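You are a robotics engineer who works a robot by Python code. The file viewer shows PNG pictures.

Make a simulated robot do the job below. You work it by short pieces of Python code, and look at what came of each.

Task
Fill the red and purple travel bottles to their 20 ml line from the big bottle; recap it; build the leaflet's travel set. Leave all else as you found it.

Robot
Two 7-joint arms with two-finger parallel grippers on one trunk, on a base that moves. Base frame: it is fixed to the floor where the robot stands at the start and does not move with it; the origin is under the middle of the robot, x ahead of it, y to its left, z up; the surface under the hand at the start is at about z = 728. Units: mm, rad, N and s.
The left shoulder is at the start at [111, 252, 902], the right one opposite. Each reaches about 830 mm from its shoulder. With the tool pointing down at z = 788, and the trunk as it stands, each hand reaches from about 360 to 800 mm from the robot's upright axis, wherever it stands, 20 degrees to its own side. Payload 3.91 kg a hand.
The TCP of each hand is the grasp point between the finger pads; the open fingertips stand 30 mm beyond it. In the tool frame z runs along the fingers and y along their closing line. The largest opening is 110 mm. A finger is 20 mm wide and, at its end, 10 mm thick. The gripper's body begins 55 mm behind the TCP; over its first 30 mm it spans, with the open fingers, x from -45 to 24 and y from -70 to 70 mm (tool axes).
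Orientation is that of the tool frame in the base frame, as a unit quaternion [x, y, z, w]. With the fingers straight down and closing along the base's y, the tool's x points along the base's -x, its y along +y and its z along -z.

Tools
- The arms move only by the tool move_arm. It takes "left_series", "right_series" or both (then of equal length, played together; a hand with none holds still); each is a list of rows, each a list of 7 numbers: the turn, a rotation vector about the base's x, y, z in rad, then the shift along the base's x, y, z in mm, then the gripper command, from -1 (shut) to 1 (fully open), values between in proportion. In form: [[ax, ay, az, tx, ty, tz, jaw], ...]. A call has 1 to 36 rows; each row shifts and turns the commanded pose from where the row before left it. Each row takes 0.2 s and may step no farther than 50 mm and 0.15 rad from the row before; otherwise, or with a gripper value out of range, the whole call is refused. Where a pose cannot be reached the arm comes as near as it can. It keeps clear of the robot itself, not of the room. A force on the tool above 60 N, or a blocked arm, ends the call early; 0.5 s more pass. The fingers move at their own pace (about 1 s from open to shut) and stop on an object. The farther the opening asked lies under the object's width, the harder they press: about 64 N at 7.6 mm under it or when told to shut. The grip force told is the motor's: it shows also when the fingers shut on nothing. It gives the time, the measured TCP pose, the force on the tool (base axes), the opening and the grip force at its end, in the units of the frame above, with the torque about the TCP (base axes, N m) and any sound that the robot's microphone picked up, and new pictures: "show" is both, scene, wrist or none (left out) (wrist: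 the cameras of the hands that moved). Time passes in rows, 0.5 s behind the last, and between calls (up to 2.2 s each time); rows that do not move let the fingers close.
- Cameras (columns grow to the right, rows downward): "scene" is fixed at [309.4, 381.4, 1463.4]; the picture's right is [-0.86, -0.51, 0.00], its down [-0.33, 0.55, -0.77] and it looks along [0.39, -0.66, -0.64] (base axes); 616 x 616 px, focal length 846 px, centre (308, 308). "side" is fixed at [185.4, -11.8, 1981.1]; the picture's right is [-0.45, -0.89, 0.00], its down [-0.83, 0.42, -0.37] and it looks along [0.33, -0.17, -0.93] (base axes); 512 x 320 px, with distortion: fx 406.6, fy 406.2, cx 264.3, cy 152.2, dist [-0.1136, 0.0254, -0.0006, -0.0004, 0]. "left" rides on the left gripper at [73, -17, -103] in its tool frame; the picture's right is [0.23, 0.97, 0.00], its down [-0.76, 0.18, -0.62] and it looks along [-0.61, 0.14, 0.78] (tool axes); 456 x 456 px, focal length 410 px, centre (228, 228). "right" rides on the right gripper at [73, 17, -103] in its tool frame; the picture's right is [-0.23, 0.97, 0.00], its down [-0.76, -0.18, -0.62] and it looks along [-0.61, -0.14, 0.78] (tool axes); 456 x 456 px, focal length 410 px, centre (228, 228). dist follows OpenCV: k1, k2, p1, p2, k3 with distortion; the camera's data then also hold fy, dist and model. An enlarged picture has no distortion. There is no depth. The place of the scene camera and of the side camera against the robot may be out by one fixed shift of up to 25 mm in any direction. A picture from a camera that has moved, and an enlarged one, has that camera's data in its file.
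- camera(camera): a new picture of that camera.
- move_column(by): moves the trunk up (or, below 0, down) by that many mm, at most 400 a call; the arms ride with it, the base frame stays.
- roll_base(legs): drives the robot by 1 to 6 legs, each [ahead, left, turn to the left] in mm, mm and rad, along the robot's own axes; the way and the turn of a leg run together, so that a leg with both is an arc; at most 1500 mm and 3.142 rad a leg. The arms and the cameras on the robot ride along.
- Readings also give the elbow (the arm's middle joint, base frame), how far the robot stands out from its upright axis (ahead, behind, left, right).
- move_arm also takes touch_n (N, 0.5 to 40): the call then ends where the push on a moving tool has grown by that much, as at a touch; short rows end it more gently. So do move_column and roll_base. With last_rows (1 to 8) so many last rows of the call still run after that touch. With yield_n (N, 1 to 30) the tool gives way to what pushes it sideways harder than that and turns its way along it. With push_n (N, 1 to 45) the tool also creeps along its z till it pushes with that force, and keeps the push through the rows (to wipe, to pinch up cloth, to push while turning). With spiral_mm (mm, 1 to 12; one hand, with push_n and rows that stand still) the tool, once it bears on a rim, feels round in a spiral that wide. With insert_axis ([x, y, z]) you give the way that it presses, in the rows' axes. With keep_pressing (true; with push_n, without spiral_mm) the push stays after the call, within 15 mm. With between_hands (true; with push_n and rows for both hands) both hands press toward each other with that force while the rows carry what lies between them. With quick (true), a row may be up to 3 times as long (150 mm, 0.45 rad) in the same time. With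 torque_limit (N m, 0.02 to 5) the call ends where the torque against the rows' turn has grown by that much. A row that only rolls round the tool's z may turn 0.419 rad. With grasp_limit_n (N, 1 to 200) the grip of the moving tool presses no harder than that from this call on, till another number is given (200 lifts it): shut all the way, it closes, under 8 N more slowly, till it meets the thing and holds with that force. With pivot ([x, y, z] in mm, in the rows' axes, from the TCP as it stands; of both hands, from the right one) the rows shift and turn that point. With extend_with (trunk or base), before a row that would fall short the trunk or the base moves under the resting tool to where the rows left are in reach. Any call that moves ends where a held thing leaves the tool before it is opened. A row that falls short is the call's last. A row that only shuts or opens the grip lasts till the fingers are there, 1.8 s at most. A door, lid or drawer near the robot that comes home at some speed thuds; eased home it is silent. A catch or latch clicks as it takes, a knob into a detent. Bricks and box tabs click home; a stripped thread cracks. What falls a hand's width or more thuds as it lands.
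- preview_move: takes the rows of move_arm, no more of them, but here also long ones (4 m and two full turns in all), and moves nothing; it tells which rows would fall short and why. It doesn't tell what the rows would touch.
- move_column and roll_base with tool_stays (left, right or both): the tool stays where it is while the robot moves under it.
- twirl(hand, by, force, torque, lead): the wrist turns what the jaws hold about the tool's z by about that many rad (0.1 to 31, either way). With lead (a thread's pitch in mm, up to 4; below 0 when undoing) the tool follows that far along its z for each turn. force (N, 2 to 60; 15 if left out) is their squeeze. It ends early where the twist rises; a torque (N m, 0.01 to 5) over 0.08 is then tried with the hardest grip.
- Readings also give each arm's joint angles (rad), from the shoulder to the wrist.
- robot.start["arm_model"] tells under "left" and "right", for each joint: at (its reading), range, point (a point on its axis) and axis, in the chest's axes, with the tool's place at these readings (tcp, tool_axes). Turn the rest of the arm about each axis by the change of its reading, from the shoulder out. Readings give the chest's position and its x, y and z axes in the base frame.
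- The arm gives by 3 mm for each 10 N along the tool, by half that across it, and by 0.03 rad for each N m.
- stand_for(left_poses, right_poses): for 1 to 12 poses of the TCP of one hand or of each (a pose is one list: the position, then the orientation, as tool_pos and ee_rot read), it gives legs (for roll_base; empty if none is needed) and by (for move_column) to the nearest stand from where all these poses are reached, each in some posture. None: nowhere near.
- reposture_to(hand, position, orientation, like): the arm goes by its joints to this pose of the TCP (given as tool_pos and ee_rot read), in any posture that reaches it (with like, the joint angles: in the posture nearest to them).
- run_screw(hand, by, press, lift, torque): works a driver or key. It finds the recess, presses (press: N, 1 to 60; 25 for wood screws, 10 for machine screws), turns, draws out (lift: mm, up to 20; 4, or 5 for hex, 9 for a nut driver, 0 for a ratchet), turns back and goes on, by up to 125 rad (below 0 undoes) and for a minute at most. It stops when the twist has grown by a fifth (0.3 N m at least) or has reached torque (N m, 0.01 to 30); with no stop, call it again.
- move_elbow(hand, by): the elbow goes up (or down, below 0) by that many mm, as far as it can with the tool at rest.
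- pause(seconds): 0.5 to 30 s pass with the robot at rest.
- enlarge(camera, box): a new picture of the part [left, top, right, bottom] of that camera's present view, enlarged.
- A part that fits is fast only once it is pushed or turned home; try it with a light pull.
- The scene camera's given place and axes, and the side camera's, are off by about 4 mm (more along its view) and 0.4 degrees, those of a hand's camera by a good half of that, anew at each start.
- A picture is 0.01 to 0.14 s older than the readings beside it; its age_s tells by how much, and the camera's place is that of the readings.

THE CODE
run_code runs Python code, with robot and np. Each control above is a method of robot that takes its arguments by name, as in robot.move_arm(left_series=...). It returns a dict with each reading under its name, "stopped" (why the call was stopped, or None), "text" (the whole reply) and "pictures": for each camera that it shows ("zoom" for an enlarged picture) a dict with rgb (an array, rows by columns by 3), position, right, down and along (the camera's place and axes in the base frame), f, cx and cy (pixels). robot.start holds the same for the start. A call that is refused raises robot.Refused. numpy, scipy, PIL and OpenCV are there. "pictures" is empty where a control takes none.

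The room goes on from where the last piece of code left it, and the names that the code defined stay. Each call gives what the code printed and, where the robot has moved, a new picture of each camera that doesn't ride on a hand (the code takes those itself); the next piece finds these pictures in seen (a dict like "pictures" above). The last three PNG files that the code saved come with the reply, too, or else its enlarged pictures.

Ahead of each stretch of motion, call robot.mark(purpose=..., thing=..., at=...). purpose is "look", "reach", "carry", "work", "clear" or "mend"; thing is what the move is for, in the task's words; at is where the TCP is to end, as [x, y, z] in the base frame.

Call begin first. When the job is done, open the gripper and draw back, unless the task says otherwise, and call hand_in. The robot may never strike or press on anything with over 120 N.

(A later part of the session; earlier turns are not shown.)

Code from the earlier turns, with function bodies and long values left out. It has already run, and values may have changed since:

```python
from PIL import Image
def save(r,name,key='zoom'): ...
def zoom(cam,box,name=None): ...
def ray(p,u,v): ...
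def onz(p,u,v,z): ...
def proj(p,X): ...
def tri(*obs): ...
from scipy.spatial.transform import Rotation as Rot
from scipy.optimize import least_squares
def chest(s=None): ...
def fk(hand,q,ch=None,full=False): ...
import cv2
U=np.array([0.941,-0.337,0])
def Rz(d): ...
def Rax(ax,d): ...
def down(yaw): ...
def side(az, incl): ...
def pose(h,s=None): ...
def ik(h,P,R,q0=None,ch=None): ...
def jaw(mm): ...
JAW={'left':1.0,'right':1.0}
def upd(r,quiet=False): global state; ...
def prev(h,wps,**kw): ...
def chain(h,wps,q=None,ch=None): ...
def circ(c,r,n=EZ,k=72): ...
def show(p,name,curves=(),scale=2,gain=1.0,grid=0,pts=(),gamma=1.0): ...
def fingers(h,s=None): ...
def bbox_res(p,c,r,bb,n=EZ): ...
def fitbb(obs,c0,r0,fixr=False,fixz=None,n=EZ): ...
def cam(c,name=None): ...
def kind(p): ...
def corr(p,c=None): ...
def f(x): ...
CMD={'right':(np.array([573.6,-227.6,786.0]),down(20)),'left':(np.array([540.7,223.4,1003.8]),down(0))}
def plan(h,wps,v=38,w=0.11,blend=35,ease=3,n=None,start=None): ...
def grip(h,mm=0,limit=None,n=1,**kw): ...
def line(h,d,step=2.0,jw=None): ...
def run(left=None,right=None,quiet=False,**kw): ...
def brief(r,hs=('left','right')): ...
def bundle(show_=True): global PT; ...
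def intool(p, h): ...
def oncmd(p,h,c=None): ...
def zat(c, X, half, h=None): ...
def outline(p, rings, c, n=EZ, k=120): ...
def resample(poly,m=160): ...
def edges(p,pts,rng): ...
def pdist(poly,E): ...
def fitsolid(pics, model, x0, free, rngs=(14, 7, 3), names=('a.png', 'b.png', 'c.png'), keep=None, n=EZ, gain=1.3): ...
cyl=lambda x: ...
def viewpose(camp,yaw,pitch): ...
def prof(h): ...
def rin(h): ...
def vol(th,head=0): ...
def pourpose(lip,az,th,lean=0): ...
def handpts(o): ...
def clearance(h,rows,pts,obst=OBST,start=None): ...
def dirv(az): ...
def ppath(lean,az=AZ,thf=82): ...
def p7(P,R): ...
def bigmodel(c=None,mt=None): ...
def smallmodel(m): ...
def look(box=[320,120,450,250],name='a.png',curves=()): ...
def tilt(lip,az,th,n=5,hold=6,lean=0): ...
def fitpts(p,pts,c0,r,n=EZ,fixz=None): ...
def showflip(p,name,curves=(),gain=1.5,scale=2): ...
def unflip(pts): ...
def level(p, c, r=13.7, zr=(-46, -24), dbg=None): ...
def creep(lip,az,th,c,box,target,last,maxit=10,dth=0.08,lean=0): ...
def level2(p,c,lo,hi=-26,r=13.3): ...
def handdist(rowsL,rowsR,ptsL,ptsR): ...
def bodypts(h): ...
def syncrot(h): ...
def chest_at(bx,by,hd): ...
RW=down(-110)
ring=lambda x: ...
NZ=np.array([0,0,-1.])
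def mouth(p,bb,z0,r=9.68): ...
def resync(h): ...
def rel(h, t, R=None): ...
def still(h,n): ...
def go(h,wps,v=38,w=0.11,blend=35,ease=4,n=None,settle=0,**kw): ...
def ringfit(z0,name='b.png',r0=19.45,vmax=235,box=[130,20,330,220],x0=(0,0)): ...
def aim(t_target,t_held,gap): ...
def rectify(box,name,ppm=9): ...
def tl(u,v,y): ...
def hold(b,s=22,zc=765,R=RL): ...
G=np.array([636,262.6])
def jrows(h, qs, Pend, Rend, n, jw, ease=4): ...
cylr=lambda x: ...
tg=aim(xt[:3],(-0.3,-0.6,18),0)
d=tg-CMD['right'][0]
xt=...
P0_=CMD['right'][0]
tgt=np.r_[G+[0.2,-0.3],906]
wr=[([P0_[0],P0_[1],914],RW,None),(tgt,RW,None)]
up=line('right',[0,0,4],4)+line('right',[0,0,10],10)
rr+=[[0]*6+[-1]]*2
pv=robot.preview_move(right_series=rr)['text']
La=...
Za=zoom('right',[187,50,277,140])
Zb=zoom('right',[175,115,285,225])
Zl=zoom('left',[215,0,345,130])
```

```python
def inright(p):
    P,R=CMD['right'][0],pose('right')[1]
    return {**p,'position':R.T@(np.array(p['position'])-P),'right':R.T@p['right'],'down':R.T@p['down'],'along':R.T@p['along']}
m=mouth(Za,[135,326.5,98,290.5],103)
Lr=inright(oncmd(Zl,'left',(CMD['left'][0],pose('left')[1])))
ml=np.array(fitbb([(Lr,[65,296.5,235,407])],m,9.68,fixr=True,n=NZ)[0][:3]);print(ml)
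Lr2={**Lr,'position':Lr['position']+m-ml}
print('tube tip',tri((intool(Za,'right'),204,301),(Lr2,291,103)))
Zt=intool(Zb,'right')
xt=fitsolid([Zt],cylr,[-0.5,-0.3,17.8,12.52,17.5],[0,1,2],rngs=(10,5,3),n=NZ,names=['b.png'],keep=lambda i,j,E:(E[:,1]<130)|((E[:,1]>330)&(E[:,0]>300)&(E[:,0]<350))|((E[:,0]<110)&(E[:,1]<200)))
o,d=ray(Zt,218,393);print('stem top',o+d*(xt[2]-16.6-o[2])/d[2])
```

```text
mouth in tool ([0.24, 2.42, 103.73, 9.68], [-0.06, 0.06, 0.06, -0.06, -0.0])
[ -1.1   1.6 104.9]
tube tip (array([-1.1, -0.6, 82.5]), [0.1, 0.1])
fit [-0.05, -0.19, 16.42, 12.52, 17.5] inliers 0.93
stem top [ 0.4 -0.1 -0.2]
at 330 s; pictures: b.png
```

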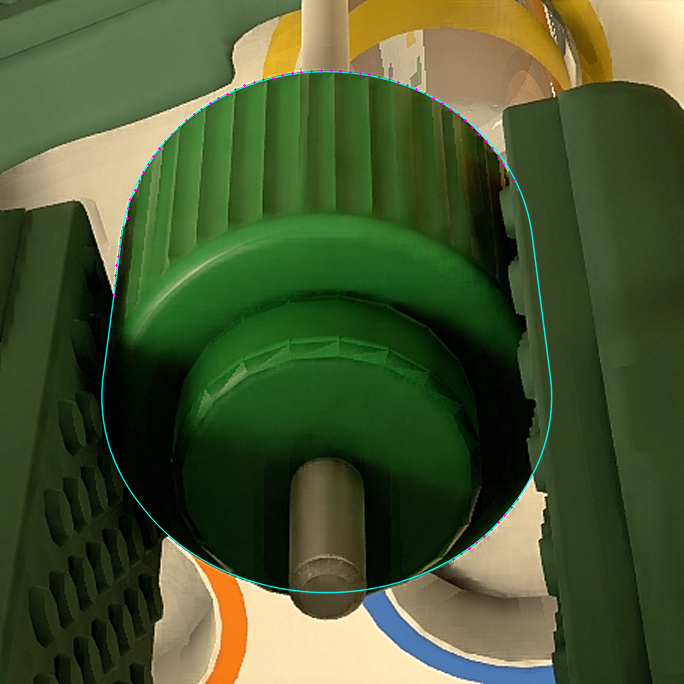

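```python
tg=aim(m,(-0.6,-0.4,34),5);print(tg)
r=go('right',[(tg+[0,0,48],RW,None),(tg,RW,None)],v=14,blend=8,ease=3,settle=1)
Za=zoom('right',[172,75,282,185]);Zl=zoom('left',[205,0,375,170])
show(Za,'a.png',gain=1.2,grid=25);show(Zl,'c.png',gain=1.2,grid=25)
```

```text
[639.  261.7 841.3]
t=331.6 right pos [638.6 263.4 839.8] cmd [639.  261.7 841.3] rot err deg [-0.45, 0.24, -0.11] F [-0.2, -0.2, 0.2] T [0.0, 0.02, -0.01] open 23.4 grip 49.6 q [2.31, 0.22, -1.58, 1.24, -1.48, 1.62, -0.06]
at 332 s; pictures: scene, side, a.png, c.png
```

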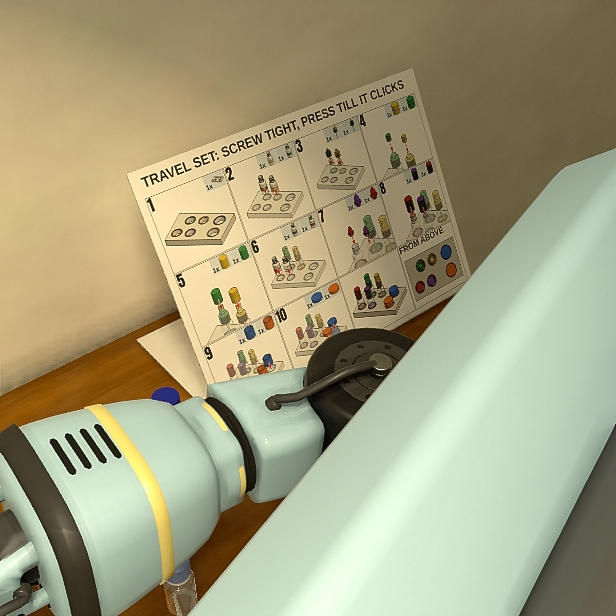

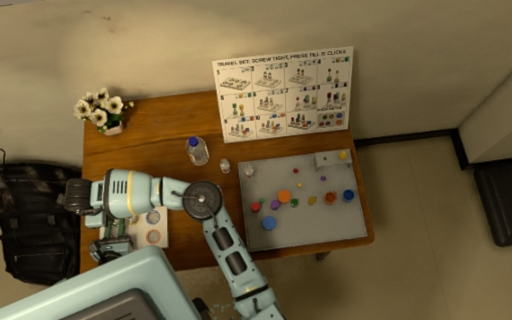

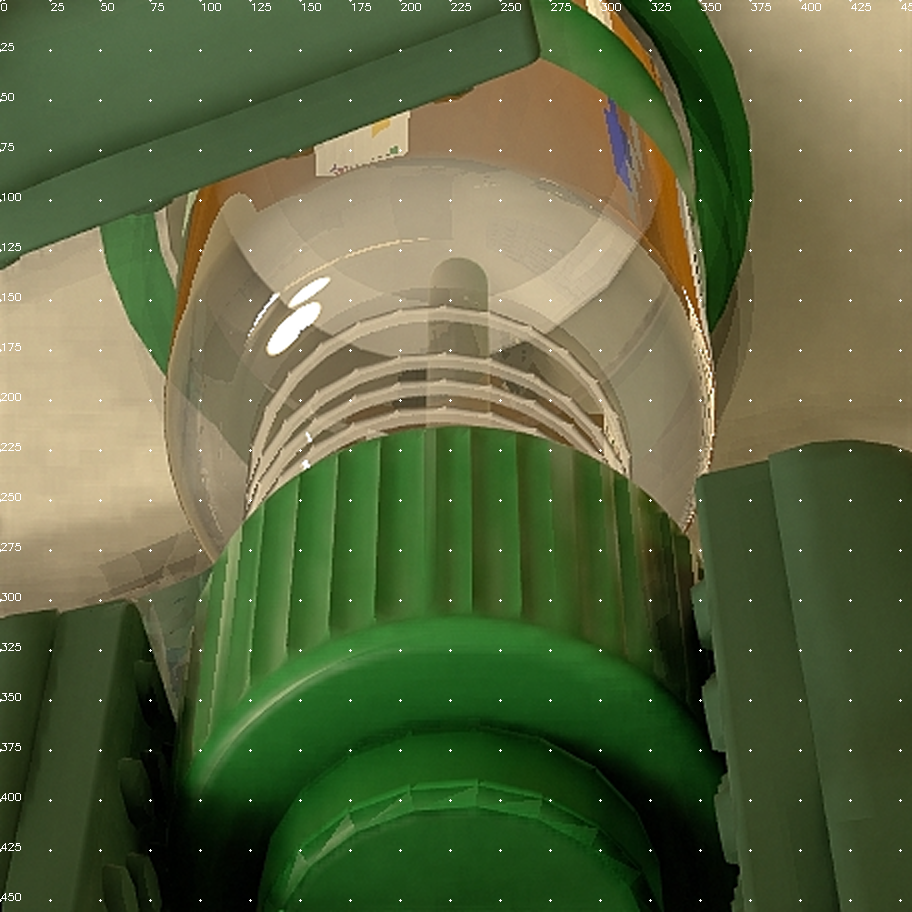

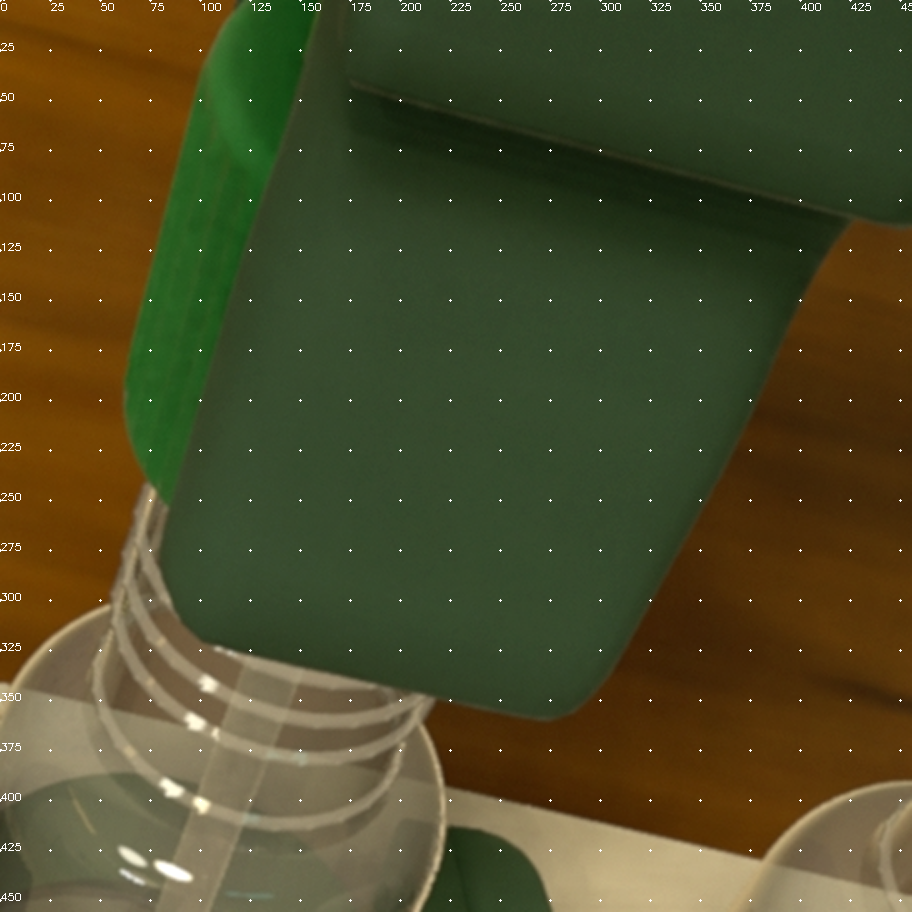

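```python
rows=[[0,0,0]+[float(v) for v in (-0.9*U+[0,0,-2.5])]+[-1]]+line('right',[0,0,-21],1.75)
r=run(right=rows,touch_n=4)
print(r['left_ft_force'])
Za=zoom('right',[172,75,282,185]);Zl=zoom('left',[185,20,355,190])
show(Za,'a.png',gain=1.2,grid=25);show(Zl,'c.png',gain=1.2,grid=25)
```

```text
! stopped in row 10 (right hand): the force on the tool changed by as much as was asked; the commanded pose now lies on the row's line, as far along as the tool got
t=334.0 right pos [637.  263.3 827.9] cmd [638.1 262.  827.9] rot err deg [-0.32, 0.06, -0.11] F [0.1, 0.5, 0.6] T [0.02, 0.0, -0.01] open 23.4 grip 49.5 q [2.3, 0.22, -1.59, 1.25, -1.49, 1.6, -0.05]
[-0.5, -0.9, -0.5]
at 334 s; pictures: scene, side, a.png, c.png
```

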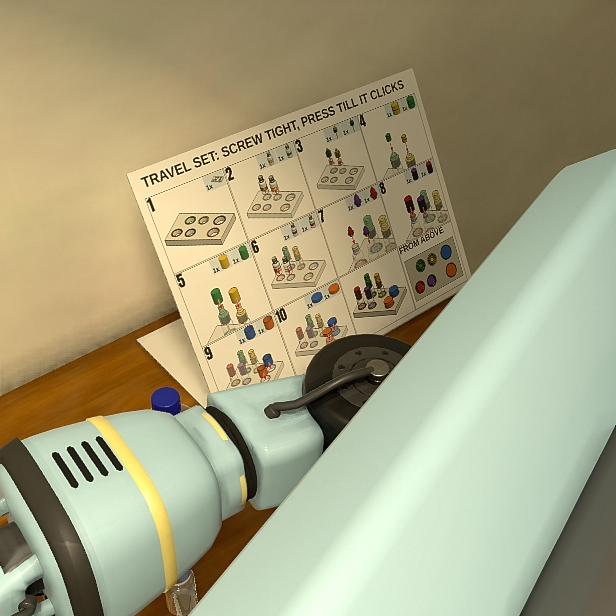

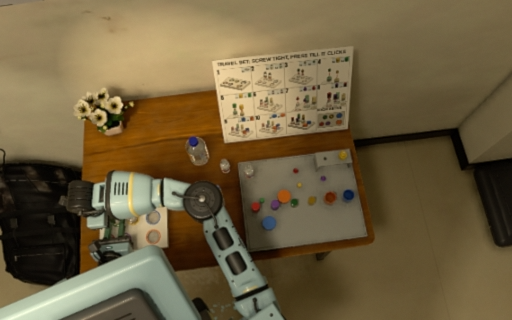

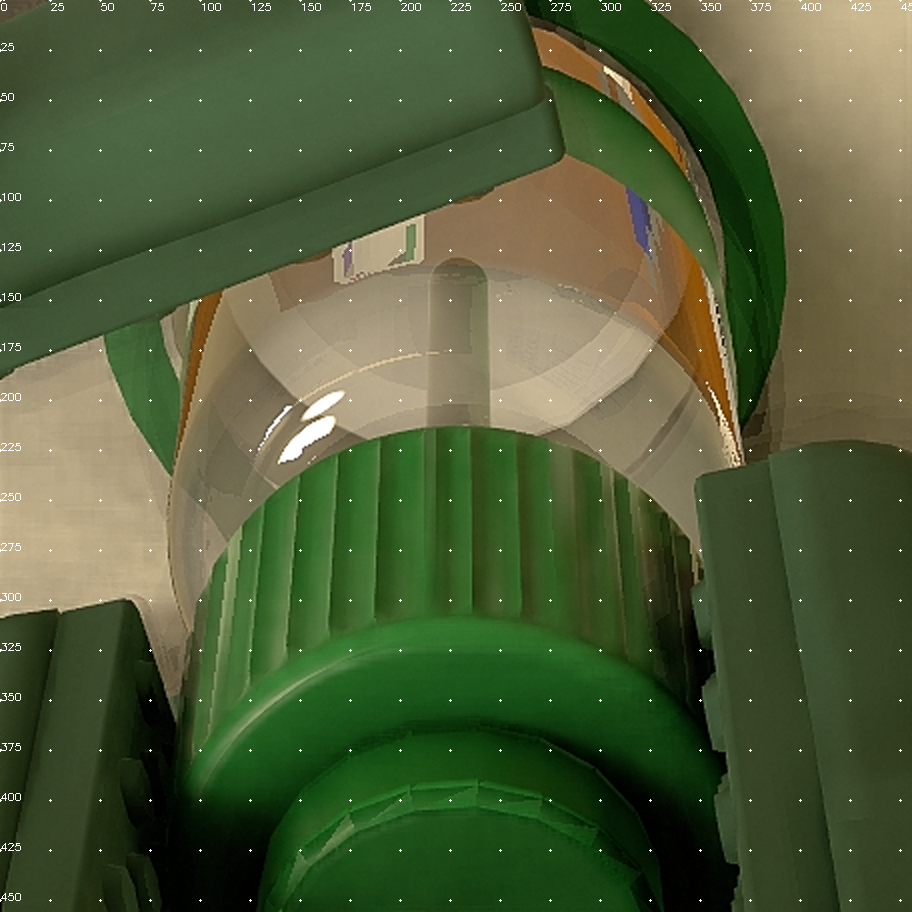

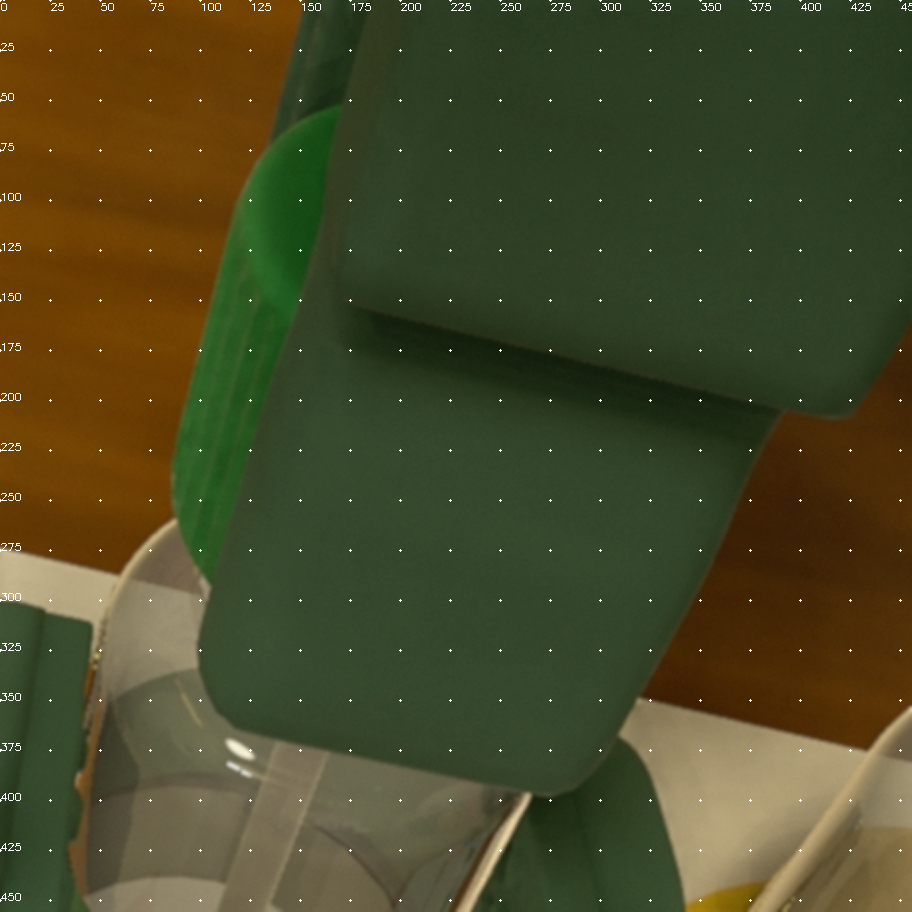

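```python
robot.mark(purpose='work',thing='green pump',at=[638,262,821])
r=robot.twirl(hand='right',by=20,force=25,torque=0.35,lead=3);upd(r)
Za=zoom('right',[152,75,302,225]);Zl=zoom('left',[165,0,375,210])
show(Za,'a.png',gain=1.2,grid=25);show(Zl,'c.png',gain=1.2,grid=25)
```

```text
clock: 376.1
left_tool_pos: [616.0, 270.2, 771.7]
left_ee_rot: [0.807, -0.139, 0.565, 0.1]
left_ft_force: [-0.2, 0.4, -0.4]
left_mean force: [-0.19, -0.11, -0.15]
left_ft_torque: [-0.03, 0.04, 0.03]
left_opening: 27.4
left_grasp_force: 50.6
left_joint angles: [2.161, 0.321, -1.963, 1.906, 0.017, -1.066, -1.33]
right_tool_pos: [637.1, 262.1, 823.5]
right_ee_rot: [0.693, 0.721, -0.007, 0.005]
right_ft_force: [0.3, 0.2, -0.1]
right_mean force: [0.01, 0.1, -0.03]
right_ft_torque: [0.01, 0.0, 0.02]
right_opening: 37.8
right_grasp_force: 0.2
right_joint angles: [2.215, 0.213, -1.473, 1.244, -1.602, 1.679, -0.443]
fingers rolled: 7.592
strokes: 6
stopped: the twist at the wrist rose to the torque asked for
at 376 s; pictures: scene, side, a.png, c.png
```

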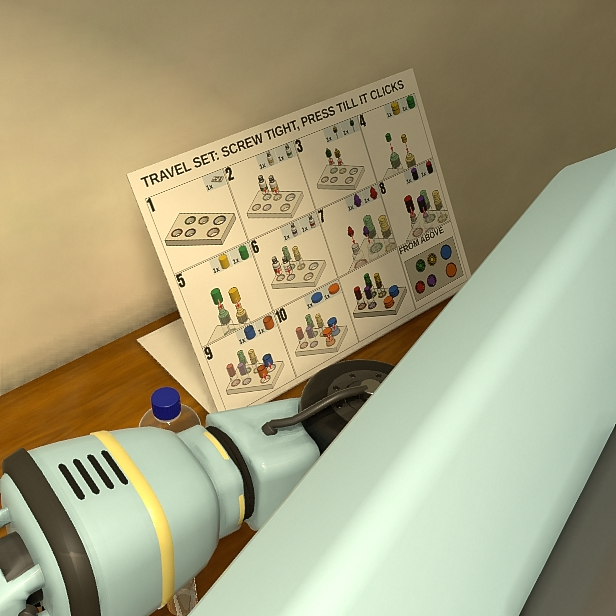

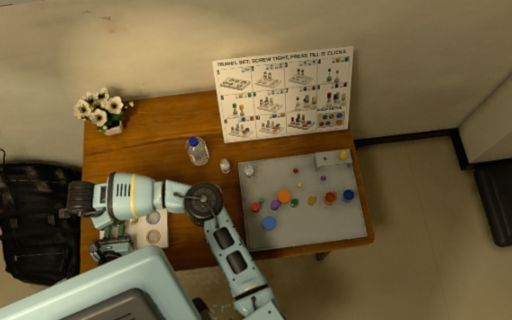

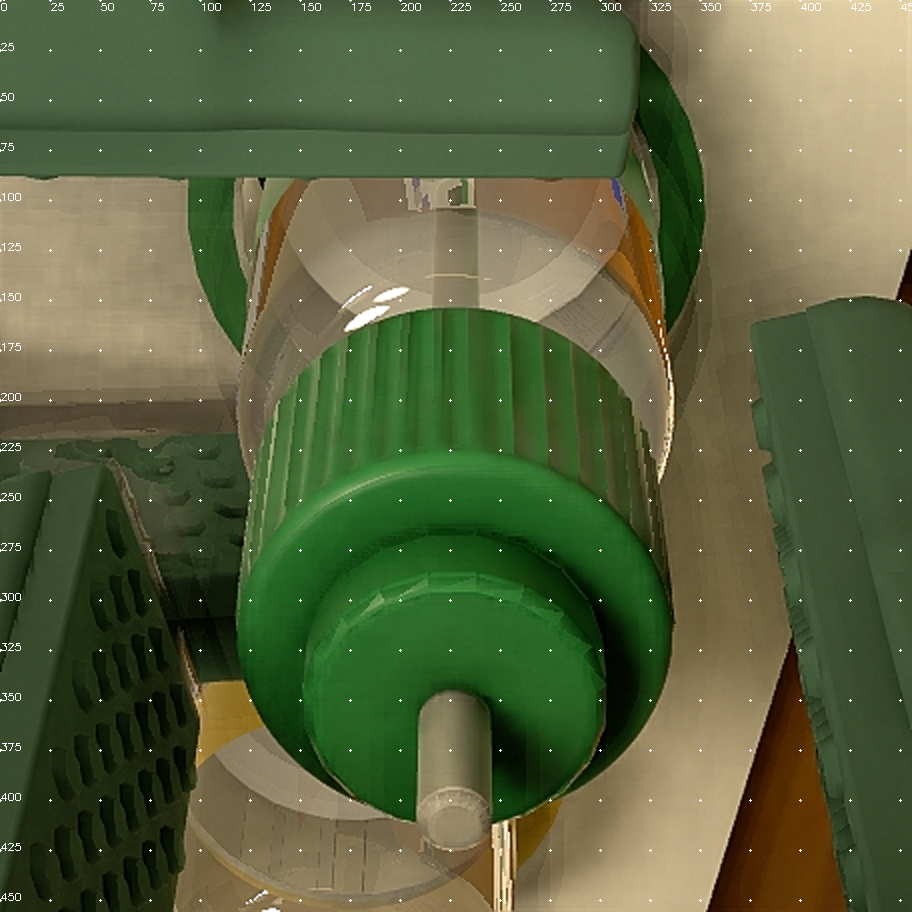

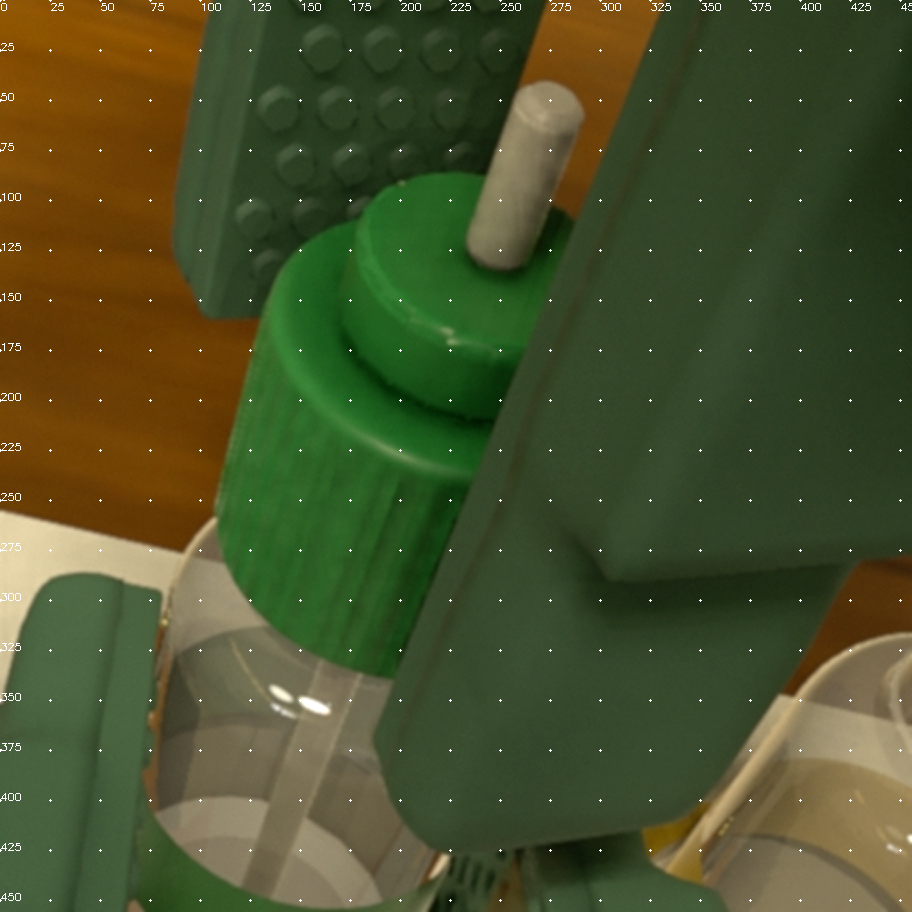

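```python
resync('right');JAW['right']=jaw(38)
LC=(CMD['left'][0],pose('left')[1])
def zl(box):
    # the geometry of an enlarged left picture, without taking one
    s=456/(box[2]-box[0]);return oncmd({'f':409.9*s,'cx':(228-box[0])*s,'cy':(228-box[1])*s},'left',LC)
mL=np.array(fitbb([(zl([215,0,345,130]),[65,296.5,235,407])],np.r_[G,801],9.68,fixr=True)[0][:3]);print('mouth',mL)
Zc=oncmd(Zl,'left',LC);print(Zc['f'],Zc['cx'],zl([165,0,375,210])['f'],zl([165,0,375,210])['cx'])
def onaxis(p,u,v,c):
    o,d=ray(p,u,v);t=((np.array(c[:2])-o[:2])@d[:2])/(d[:2]@d[:2]);X=o+t*d;return np.round(X,2)
print('stem top',onaxis(Zc,274.5,52,mL),'stem foot',onaxis(Zc,249,122,mL))
x=fitsolid([Zc],cylr,[mL[0],mL[1],806,12.52,17.5],[0,1,2,4],rngs=(10,5,3),names=['a.png'],keep=lambda i,j,E:(E[:,0]<195)&((E[:,1]>112)))
Zt=intool(Za,'right')
xt=fitsolid([Zt],cylr,[-0.5,-0.3,17.8,12.52,17.5],[0,1,2],rngs=(10,5,3),n=NZ,names=['b.png'],keep=lambda i,j,E:(E[:,1]<390))
Zg=intool(zoom('right',[152,55,302,205]),'right')
print(pose('right')[0],Rot.from_matrix(pose('right')[1]@RW.T).as_rotvec(degrees=True))
```

```text
mouth [637.  260.1 801.1]
890.1 136.8 890.0685714285713 136.79999999999998
stem top [637.1 260.2 821.5] stem foot [637.  260.1 812.4]
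fit [634.54, 261.18, 807.41, 12.52, 17.21] inliers 0.99
fit [0.46, -0.34, 16.08, 12.52, 17.5] inliers 0.92
[637.1 262.1 823.5] [-0.9  0.3 22.3]
at 376 s; pictures: a.png, b.png
```

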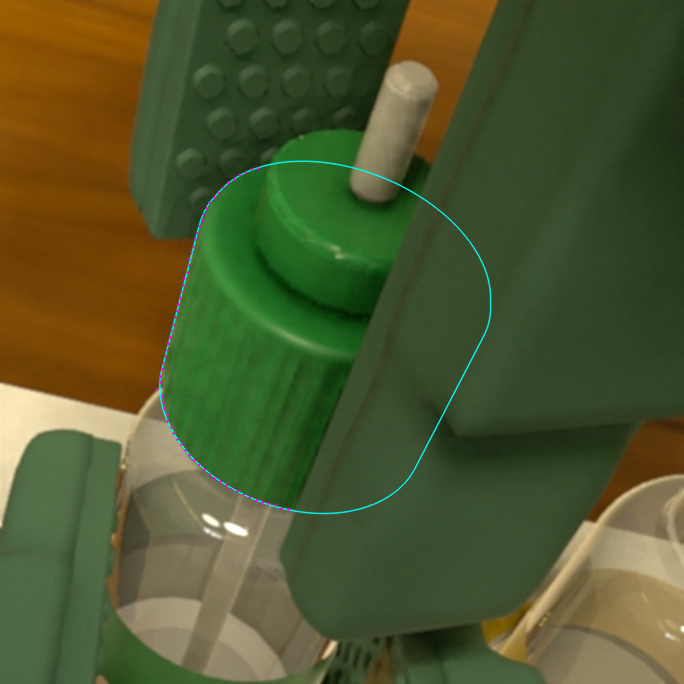

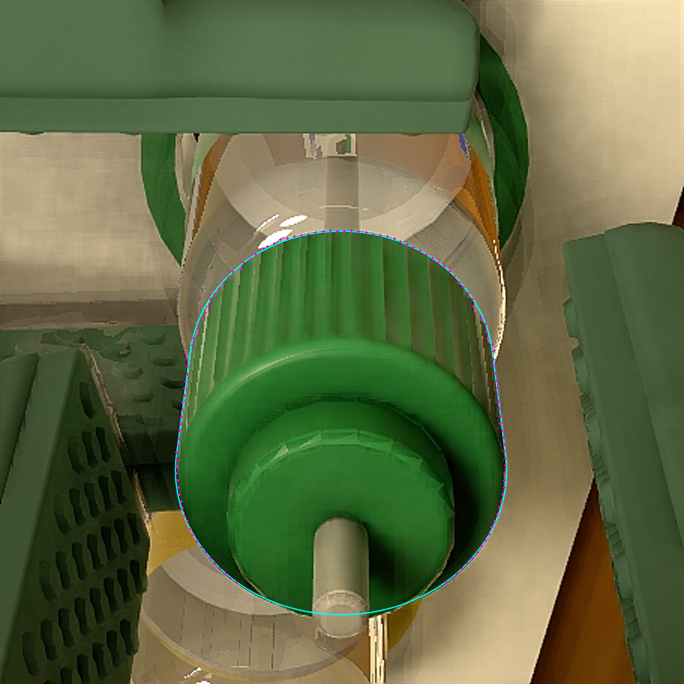

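```python
x=fitsolid([Zc],cylr,[mL[0],mL[1],805,12.52,17.5],[2,3,4],rngs=(10,5,3),names=['a.png'],keep=lambda i,j,E:(E[:,0]<195)&((E[:,1]>112)))
# ring of the holder against the collar, in the right camera
rg=fitsolid([Zg],ring,[0,0,77,19.45],[0,1,2],rngs=(10,5,3),n=NZ,names=['b.png'],keep=lambda i,j,E:((E[:,1]>155)&(E[:,1]<225)&(E[:,0]<150))|((E[:,1]>100)&(E[:,1]<220)&(E[:,0]>320)))
rectify([300,120,400,220],'c.png')
```

```text
fit [636.98, 260.06, 805.52, 12.51, 18.07] inliers 0.97
fit [0.41, -1.12, 76.53, 19.45] inliers 1.0
at 376 s; pictures: a.png, b.png, c.png
```

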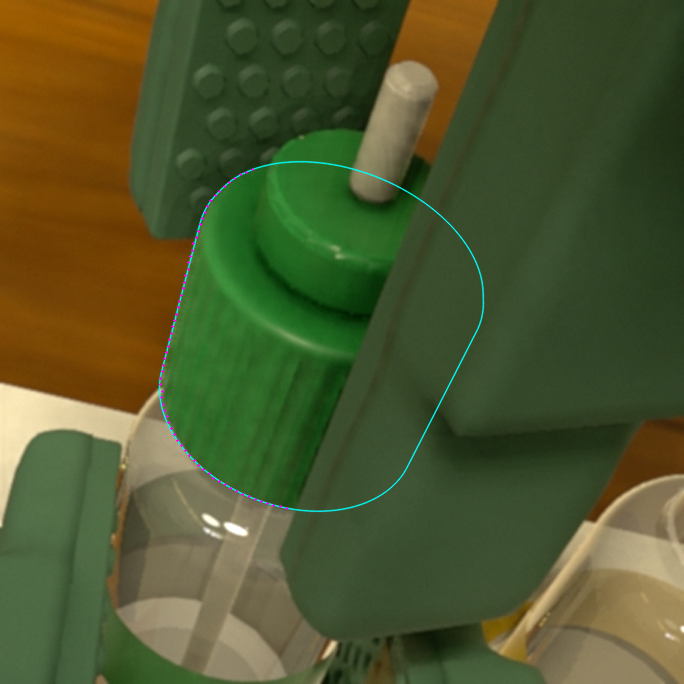

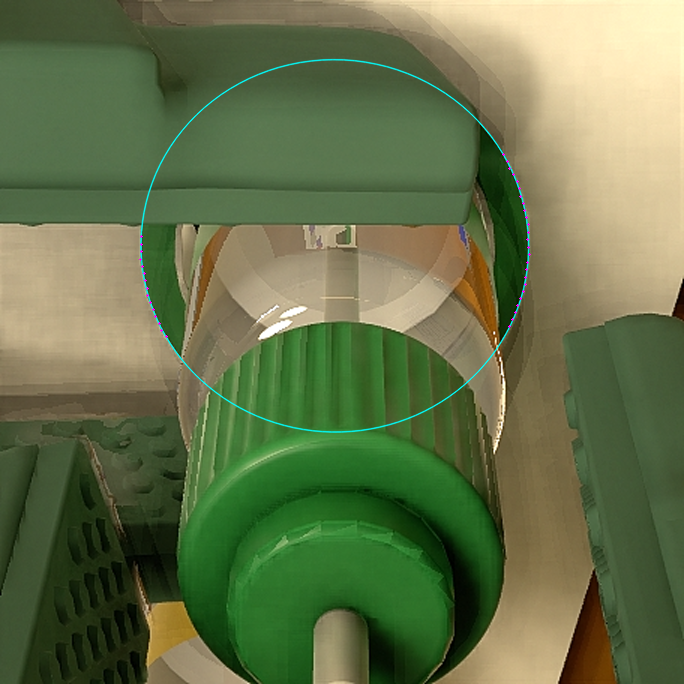

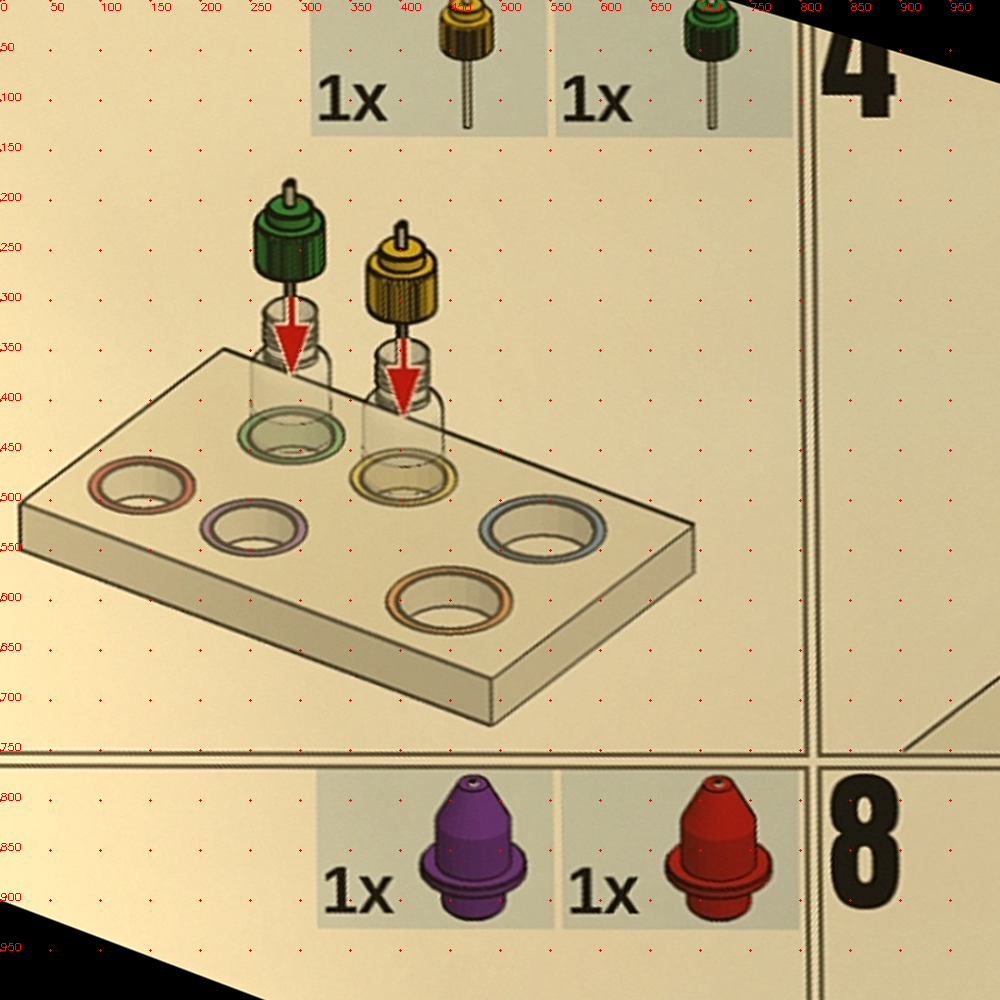

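```python
rectify([365,105,450,190],'c.png',ppm=10);rectify([390,160,470,240],'b.png',ppm=10)
```

```text
at 376 s; pictures: c.png, b.png
```

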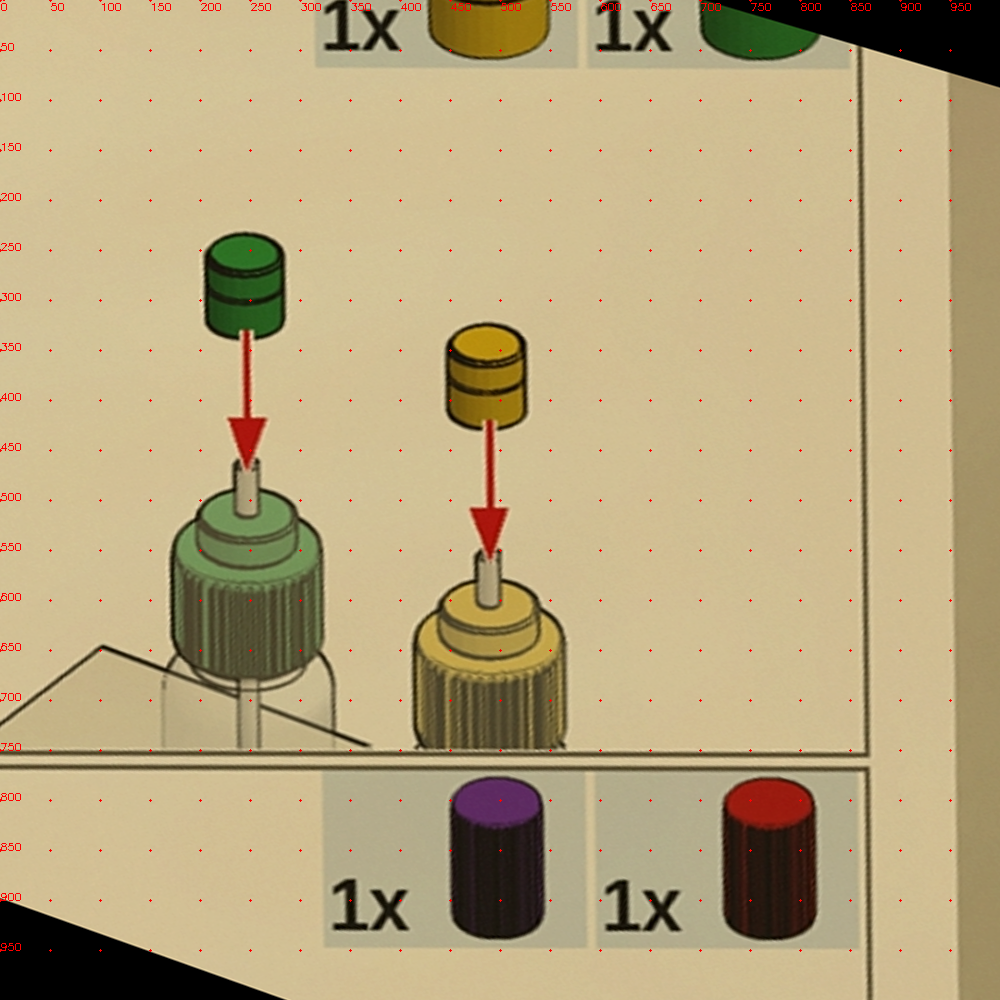

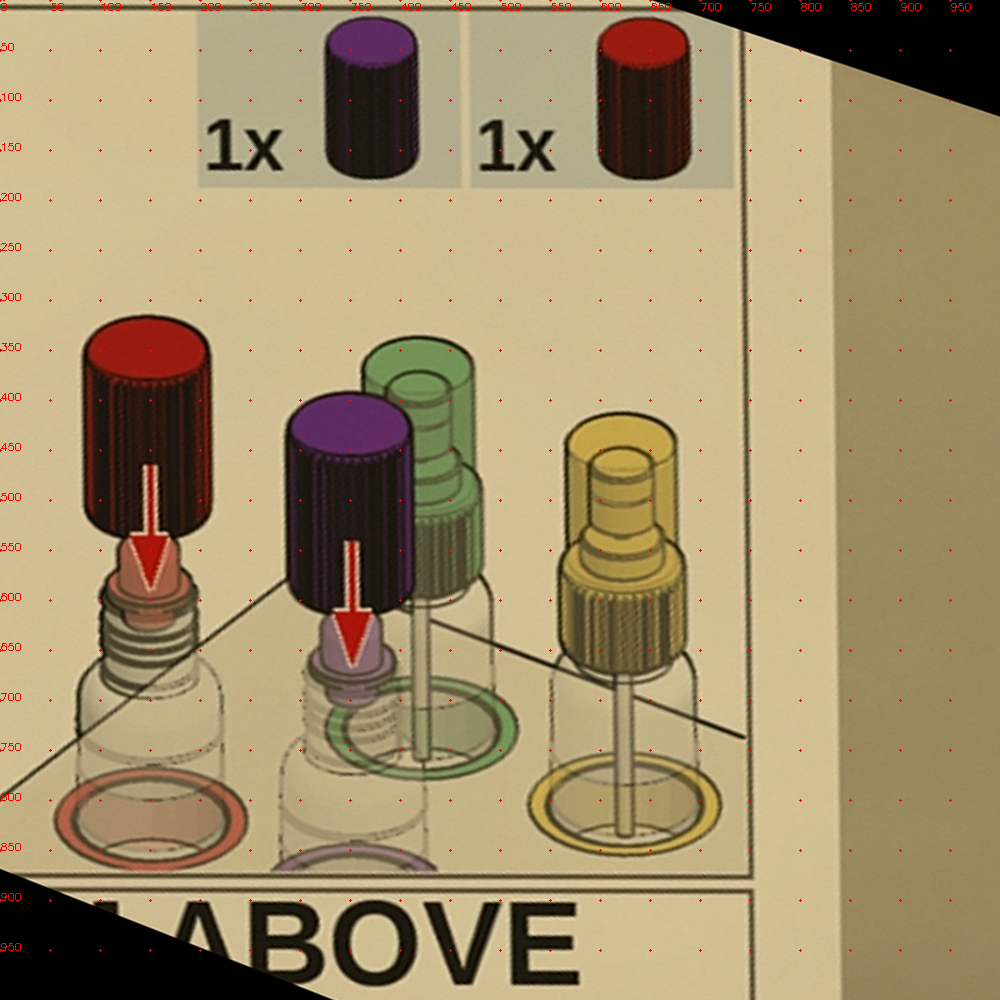

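```python
p_=zl([160,60,350,250])
m0=np.array(fitbb([(p_,[171,327.5,20,138])],np.r_[G,801],9.68,fixr=True)[0][:3]);print(m0)
def ringz(p,bb,c,r0=9.7):
    s=least_squares(lambda x:bbox_res(p,[c[0],c[1],x[0]],x[1],bb),[c[2]-10,r0]);return np.round(s.x,2),np.round(s.fun,2)
print('base ring',ringz(p_,[144,284,120,230],m0))
print('threads',ringz(p_,[164,None,52,167],m0),ringz(p_,[158,None,71,185],m0),ringz(p_,[153,None,88,202],m0))
print('holder ring',ringz(p_,[37,266,None,436],m0-[0,0,45],19.45))
Zl2=zoom('left',[195,90,305,200]);Zc2=oncmd(Zl2,'left',LC)
show(Zc2,'a.png',[circ([mL[0],mL[1],mL[2]-17.5],9.9)],gain=1.3);show(Zc2,'b.png',gain=1.3)
rectify([400,180,450,230],'c.png',ppm=16)
```

```text
[637.5 260.4 800.2]
base ring (array([783.9,   9.6]), array([-0.1, -0.1,  0. , -0.1]))
threads (array([795.4,   9.6]), array([-0.2,  0.1, -0.1])) (array([792.3,   9.6]), array([-0.1,  0.1, -0.1])) (array([789.4,   9.6]), array([-0.2,  0.1, -0.2]))
holder ring (array([746.3,  19.1]), array([0., 0., 0.]))
at 376 s; pictures: a.png, b.png, c.png
```

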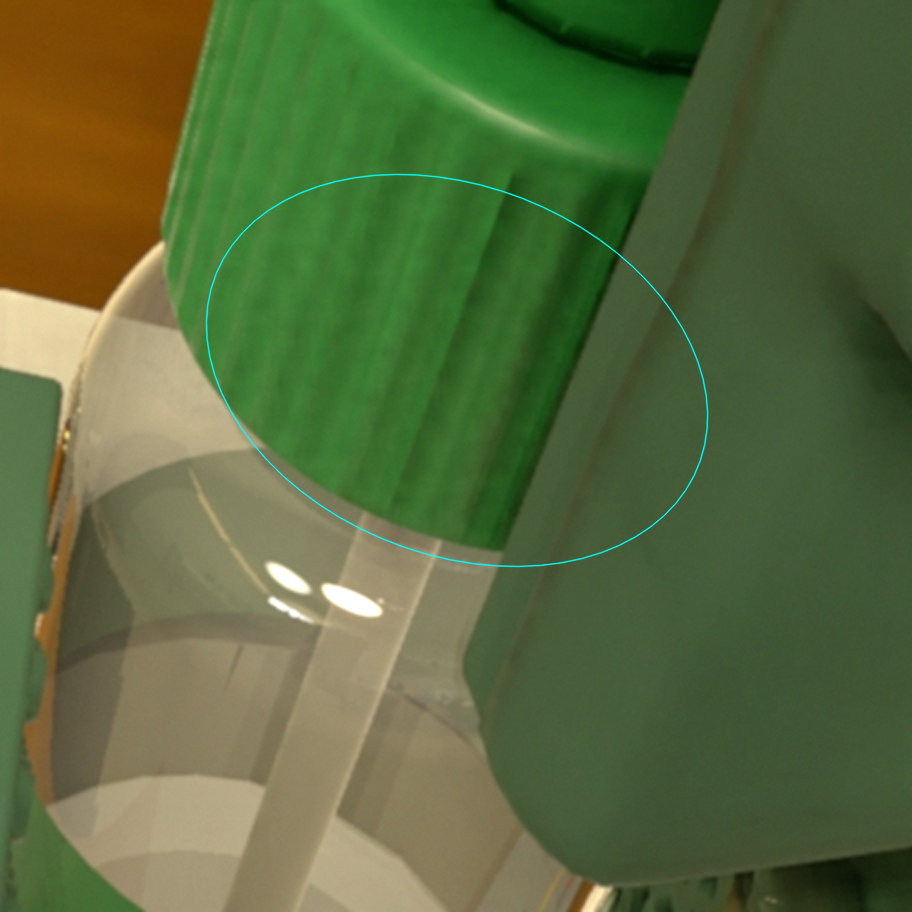

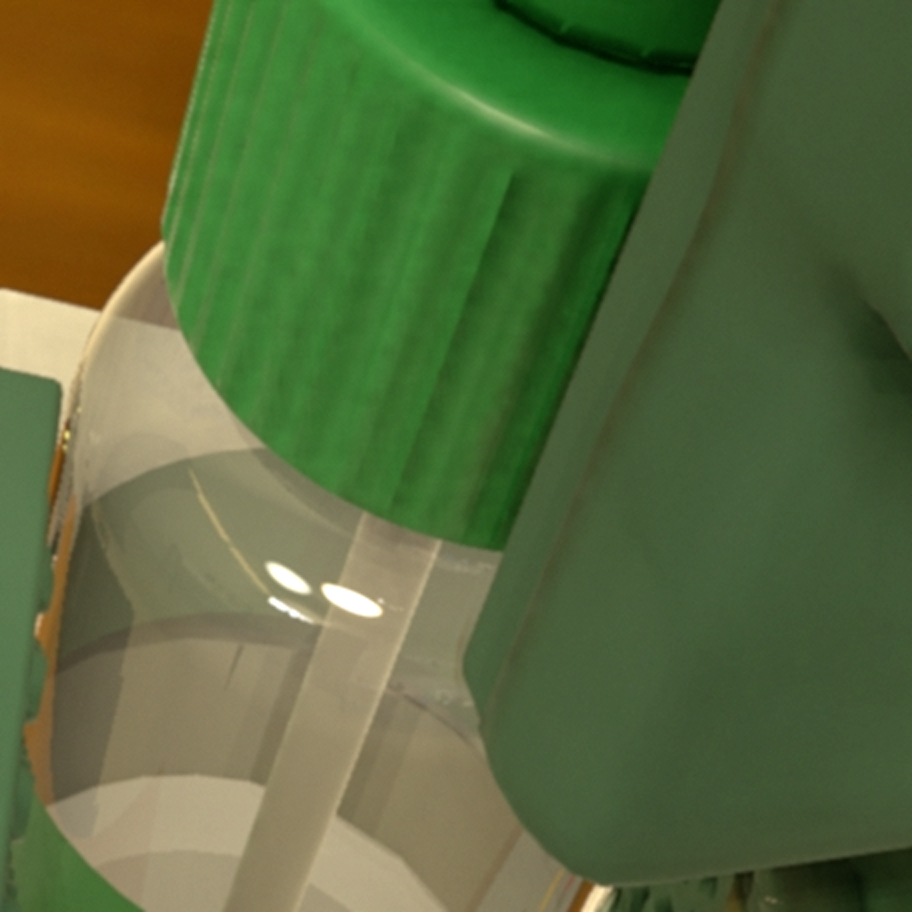

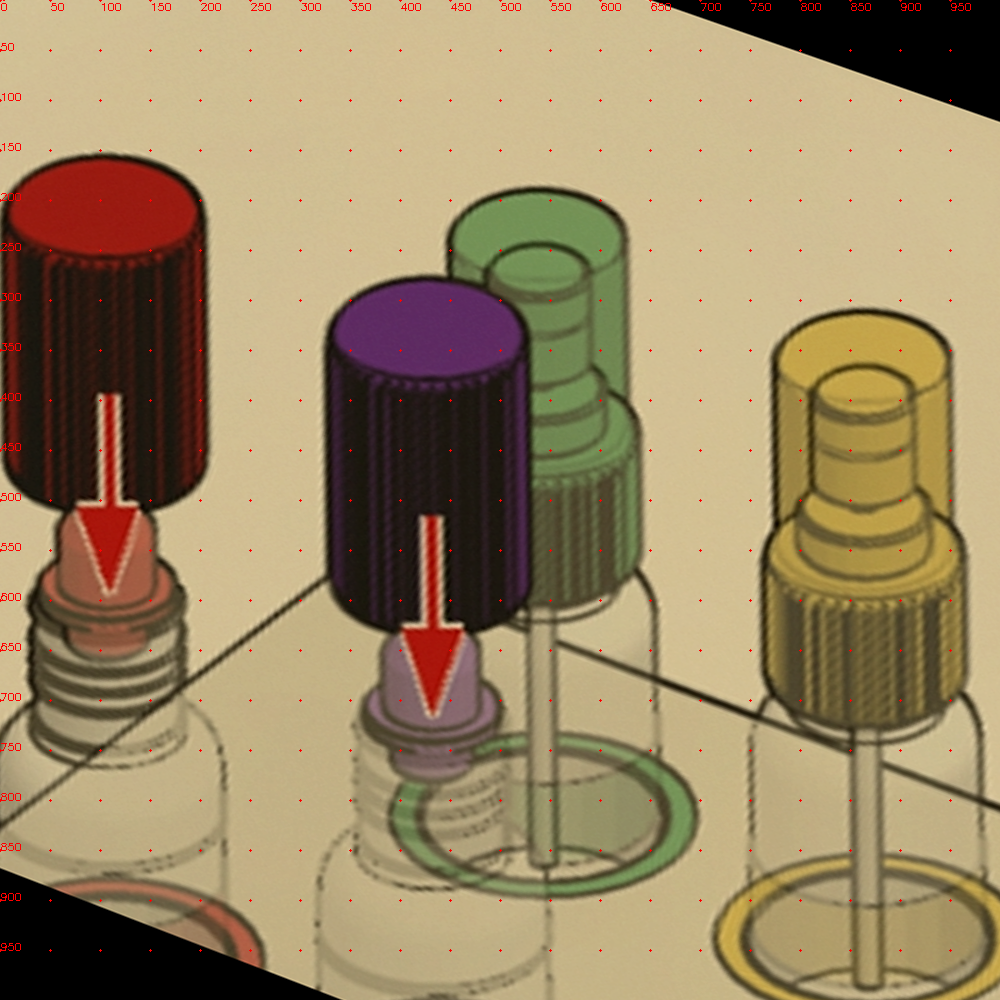

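```python
robot.mark(purpose='work',thing='green pump',at=[637,262,823])
r=grip('right',0,limit=64)
B0=zoom('left',[185,40,315,170])
zax=pose('right')[1][:,2];R0_=pose('right')[1]
rows=[[float(v) for v in zax*0.05]+[0,0,-0.024,-1] for _ in range(14)]
r=run(right=rows,torque_limit=0.45)
print('turned',np.degrees(Rot.from_matrix(pose('right')[1]@R0_.T).as_rotvec()),r['left_ft_torque'])
B1=zoom('left',[185,40,315,170])
Image.fromarray(np.hstack([cv2.resize(np.clip(b['rgb']*1.4,0,255).astype(np.uint8),(700,700)) for b in(B0,B1)])).save('a.png')
```

```text
! right_mean force: [0.03, 0.06, 0.45]
t=376.7 right pos [637.  262.2 823.4] cmd [637.1 262.1 823.5] rot err deg [0.0, 0.0, 0.0] F [-0.4, 0.6, 0.0] T [0.0, -0.03, 0.01] open 23.7 grip 64.0 q [2.22, 0.21, -1.47, 1.24, -1.6, 1.68, -0.44]
  ! stopped in row 3 (right hand): the torque grew by the amount asked; the commanded pose is now the measured one
t=377.6 right pos [636.8 262.  823.9] cmd [637.1 262.1 823.5] rot err deg [0.16, 0.02, 0.02] F [-0.2, 0.6, 0.5] T [0.02, -0.02, -0.03] open 23.6 grip 64.3 q [2.22, 0.21, -1.47, 1.25, -1.6, 1.68, -0.41]
turned [ 0.2 -0.  -1.7] [0.0, 0.0, -0.01]
at 378 s; pictures: scene, side, a.png
```

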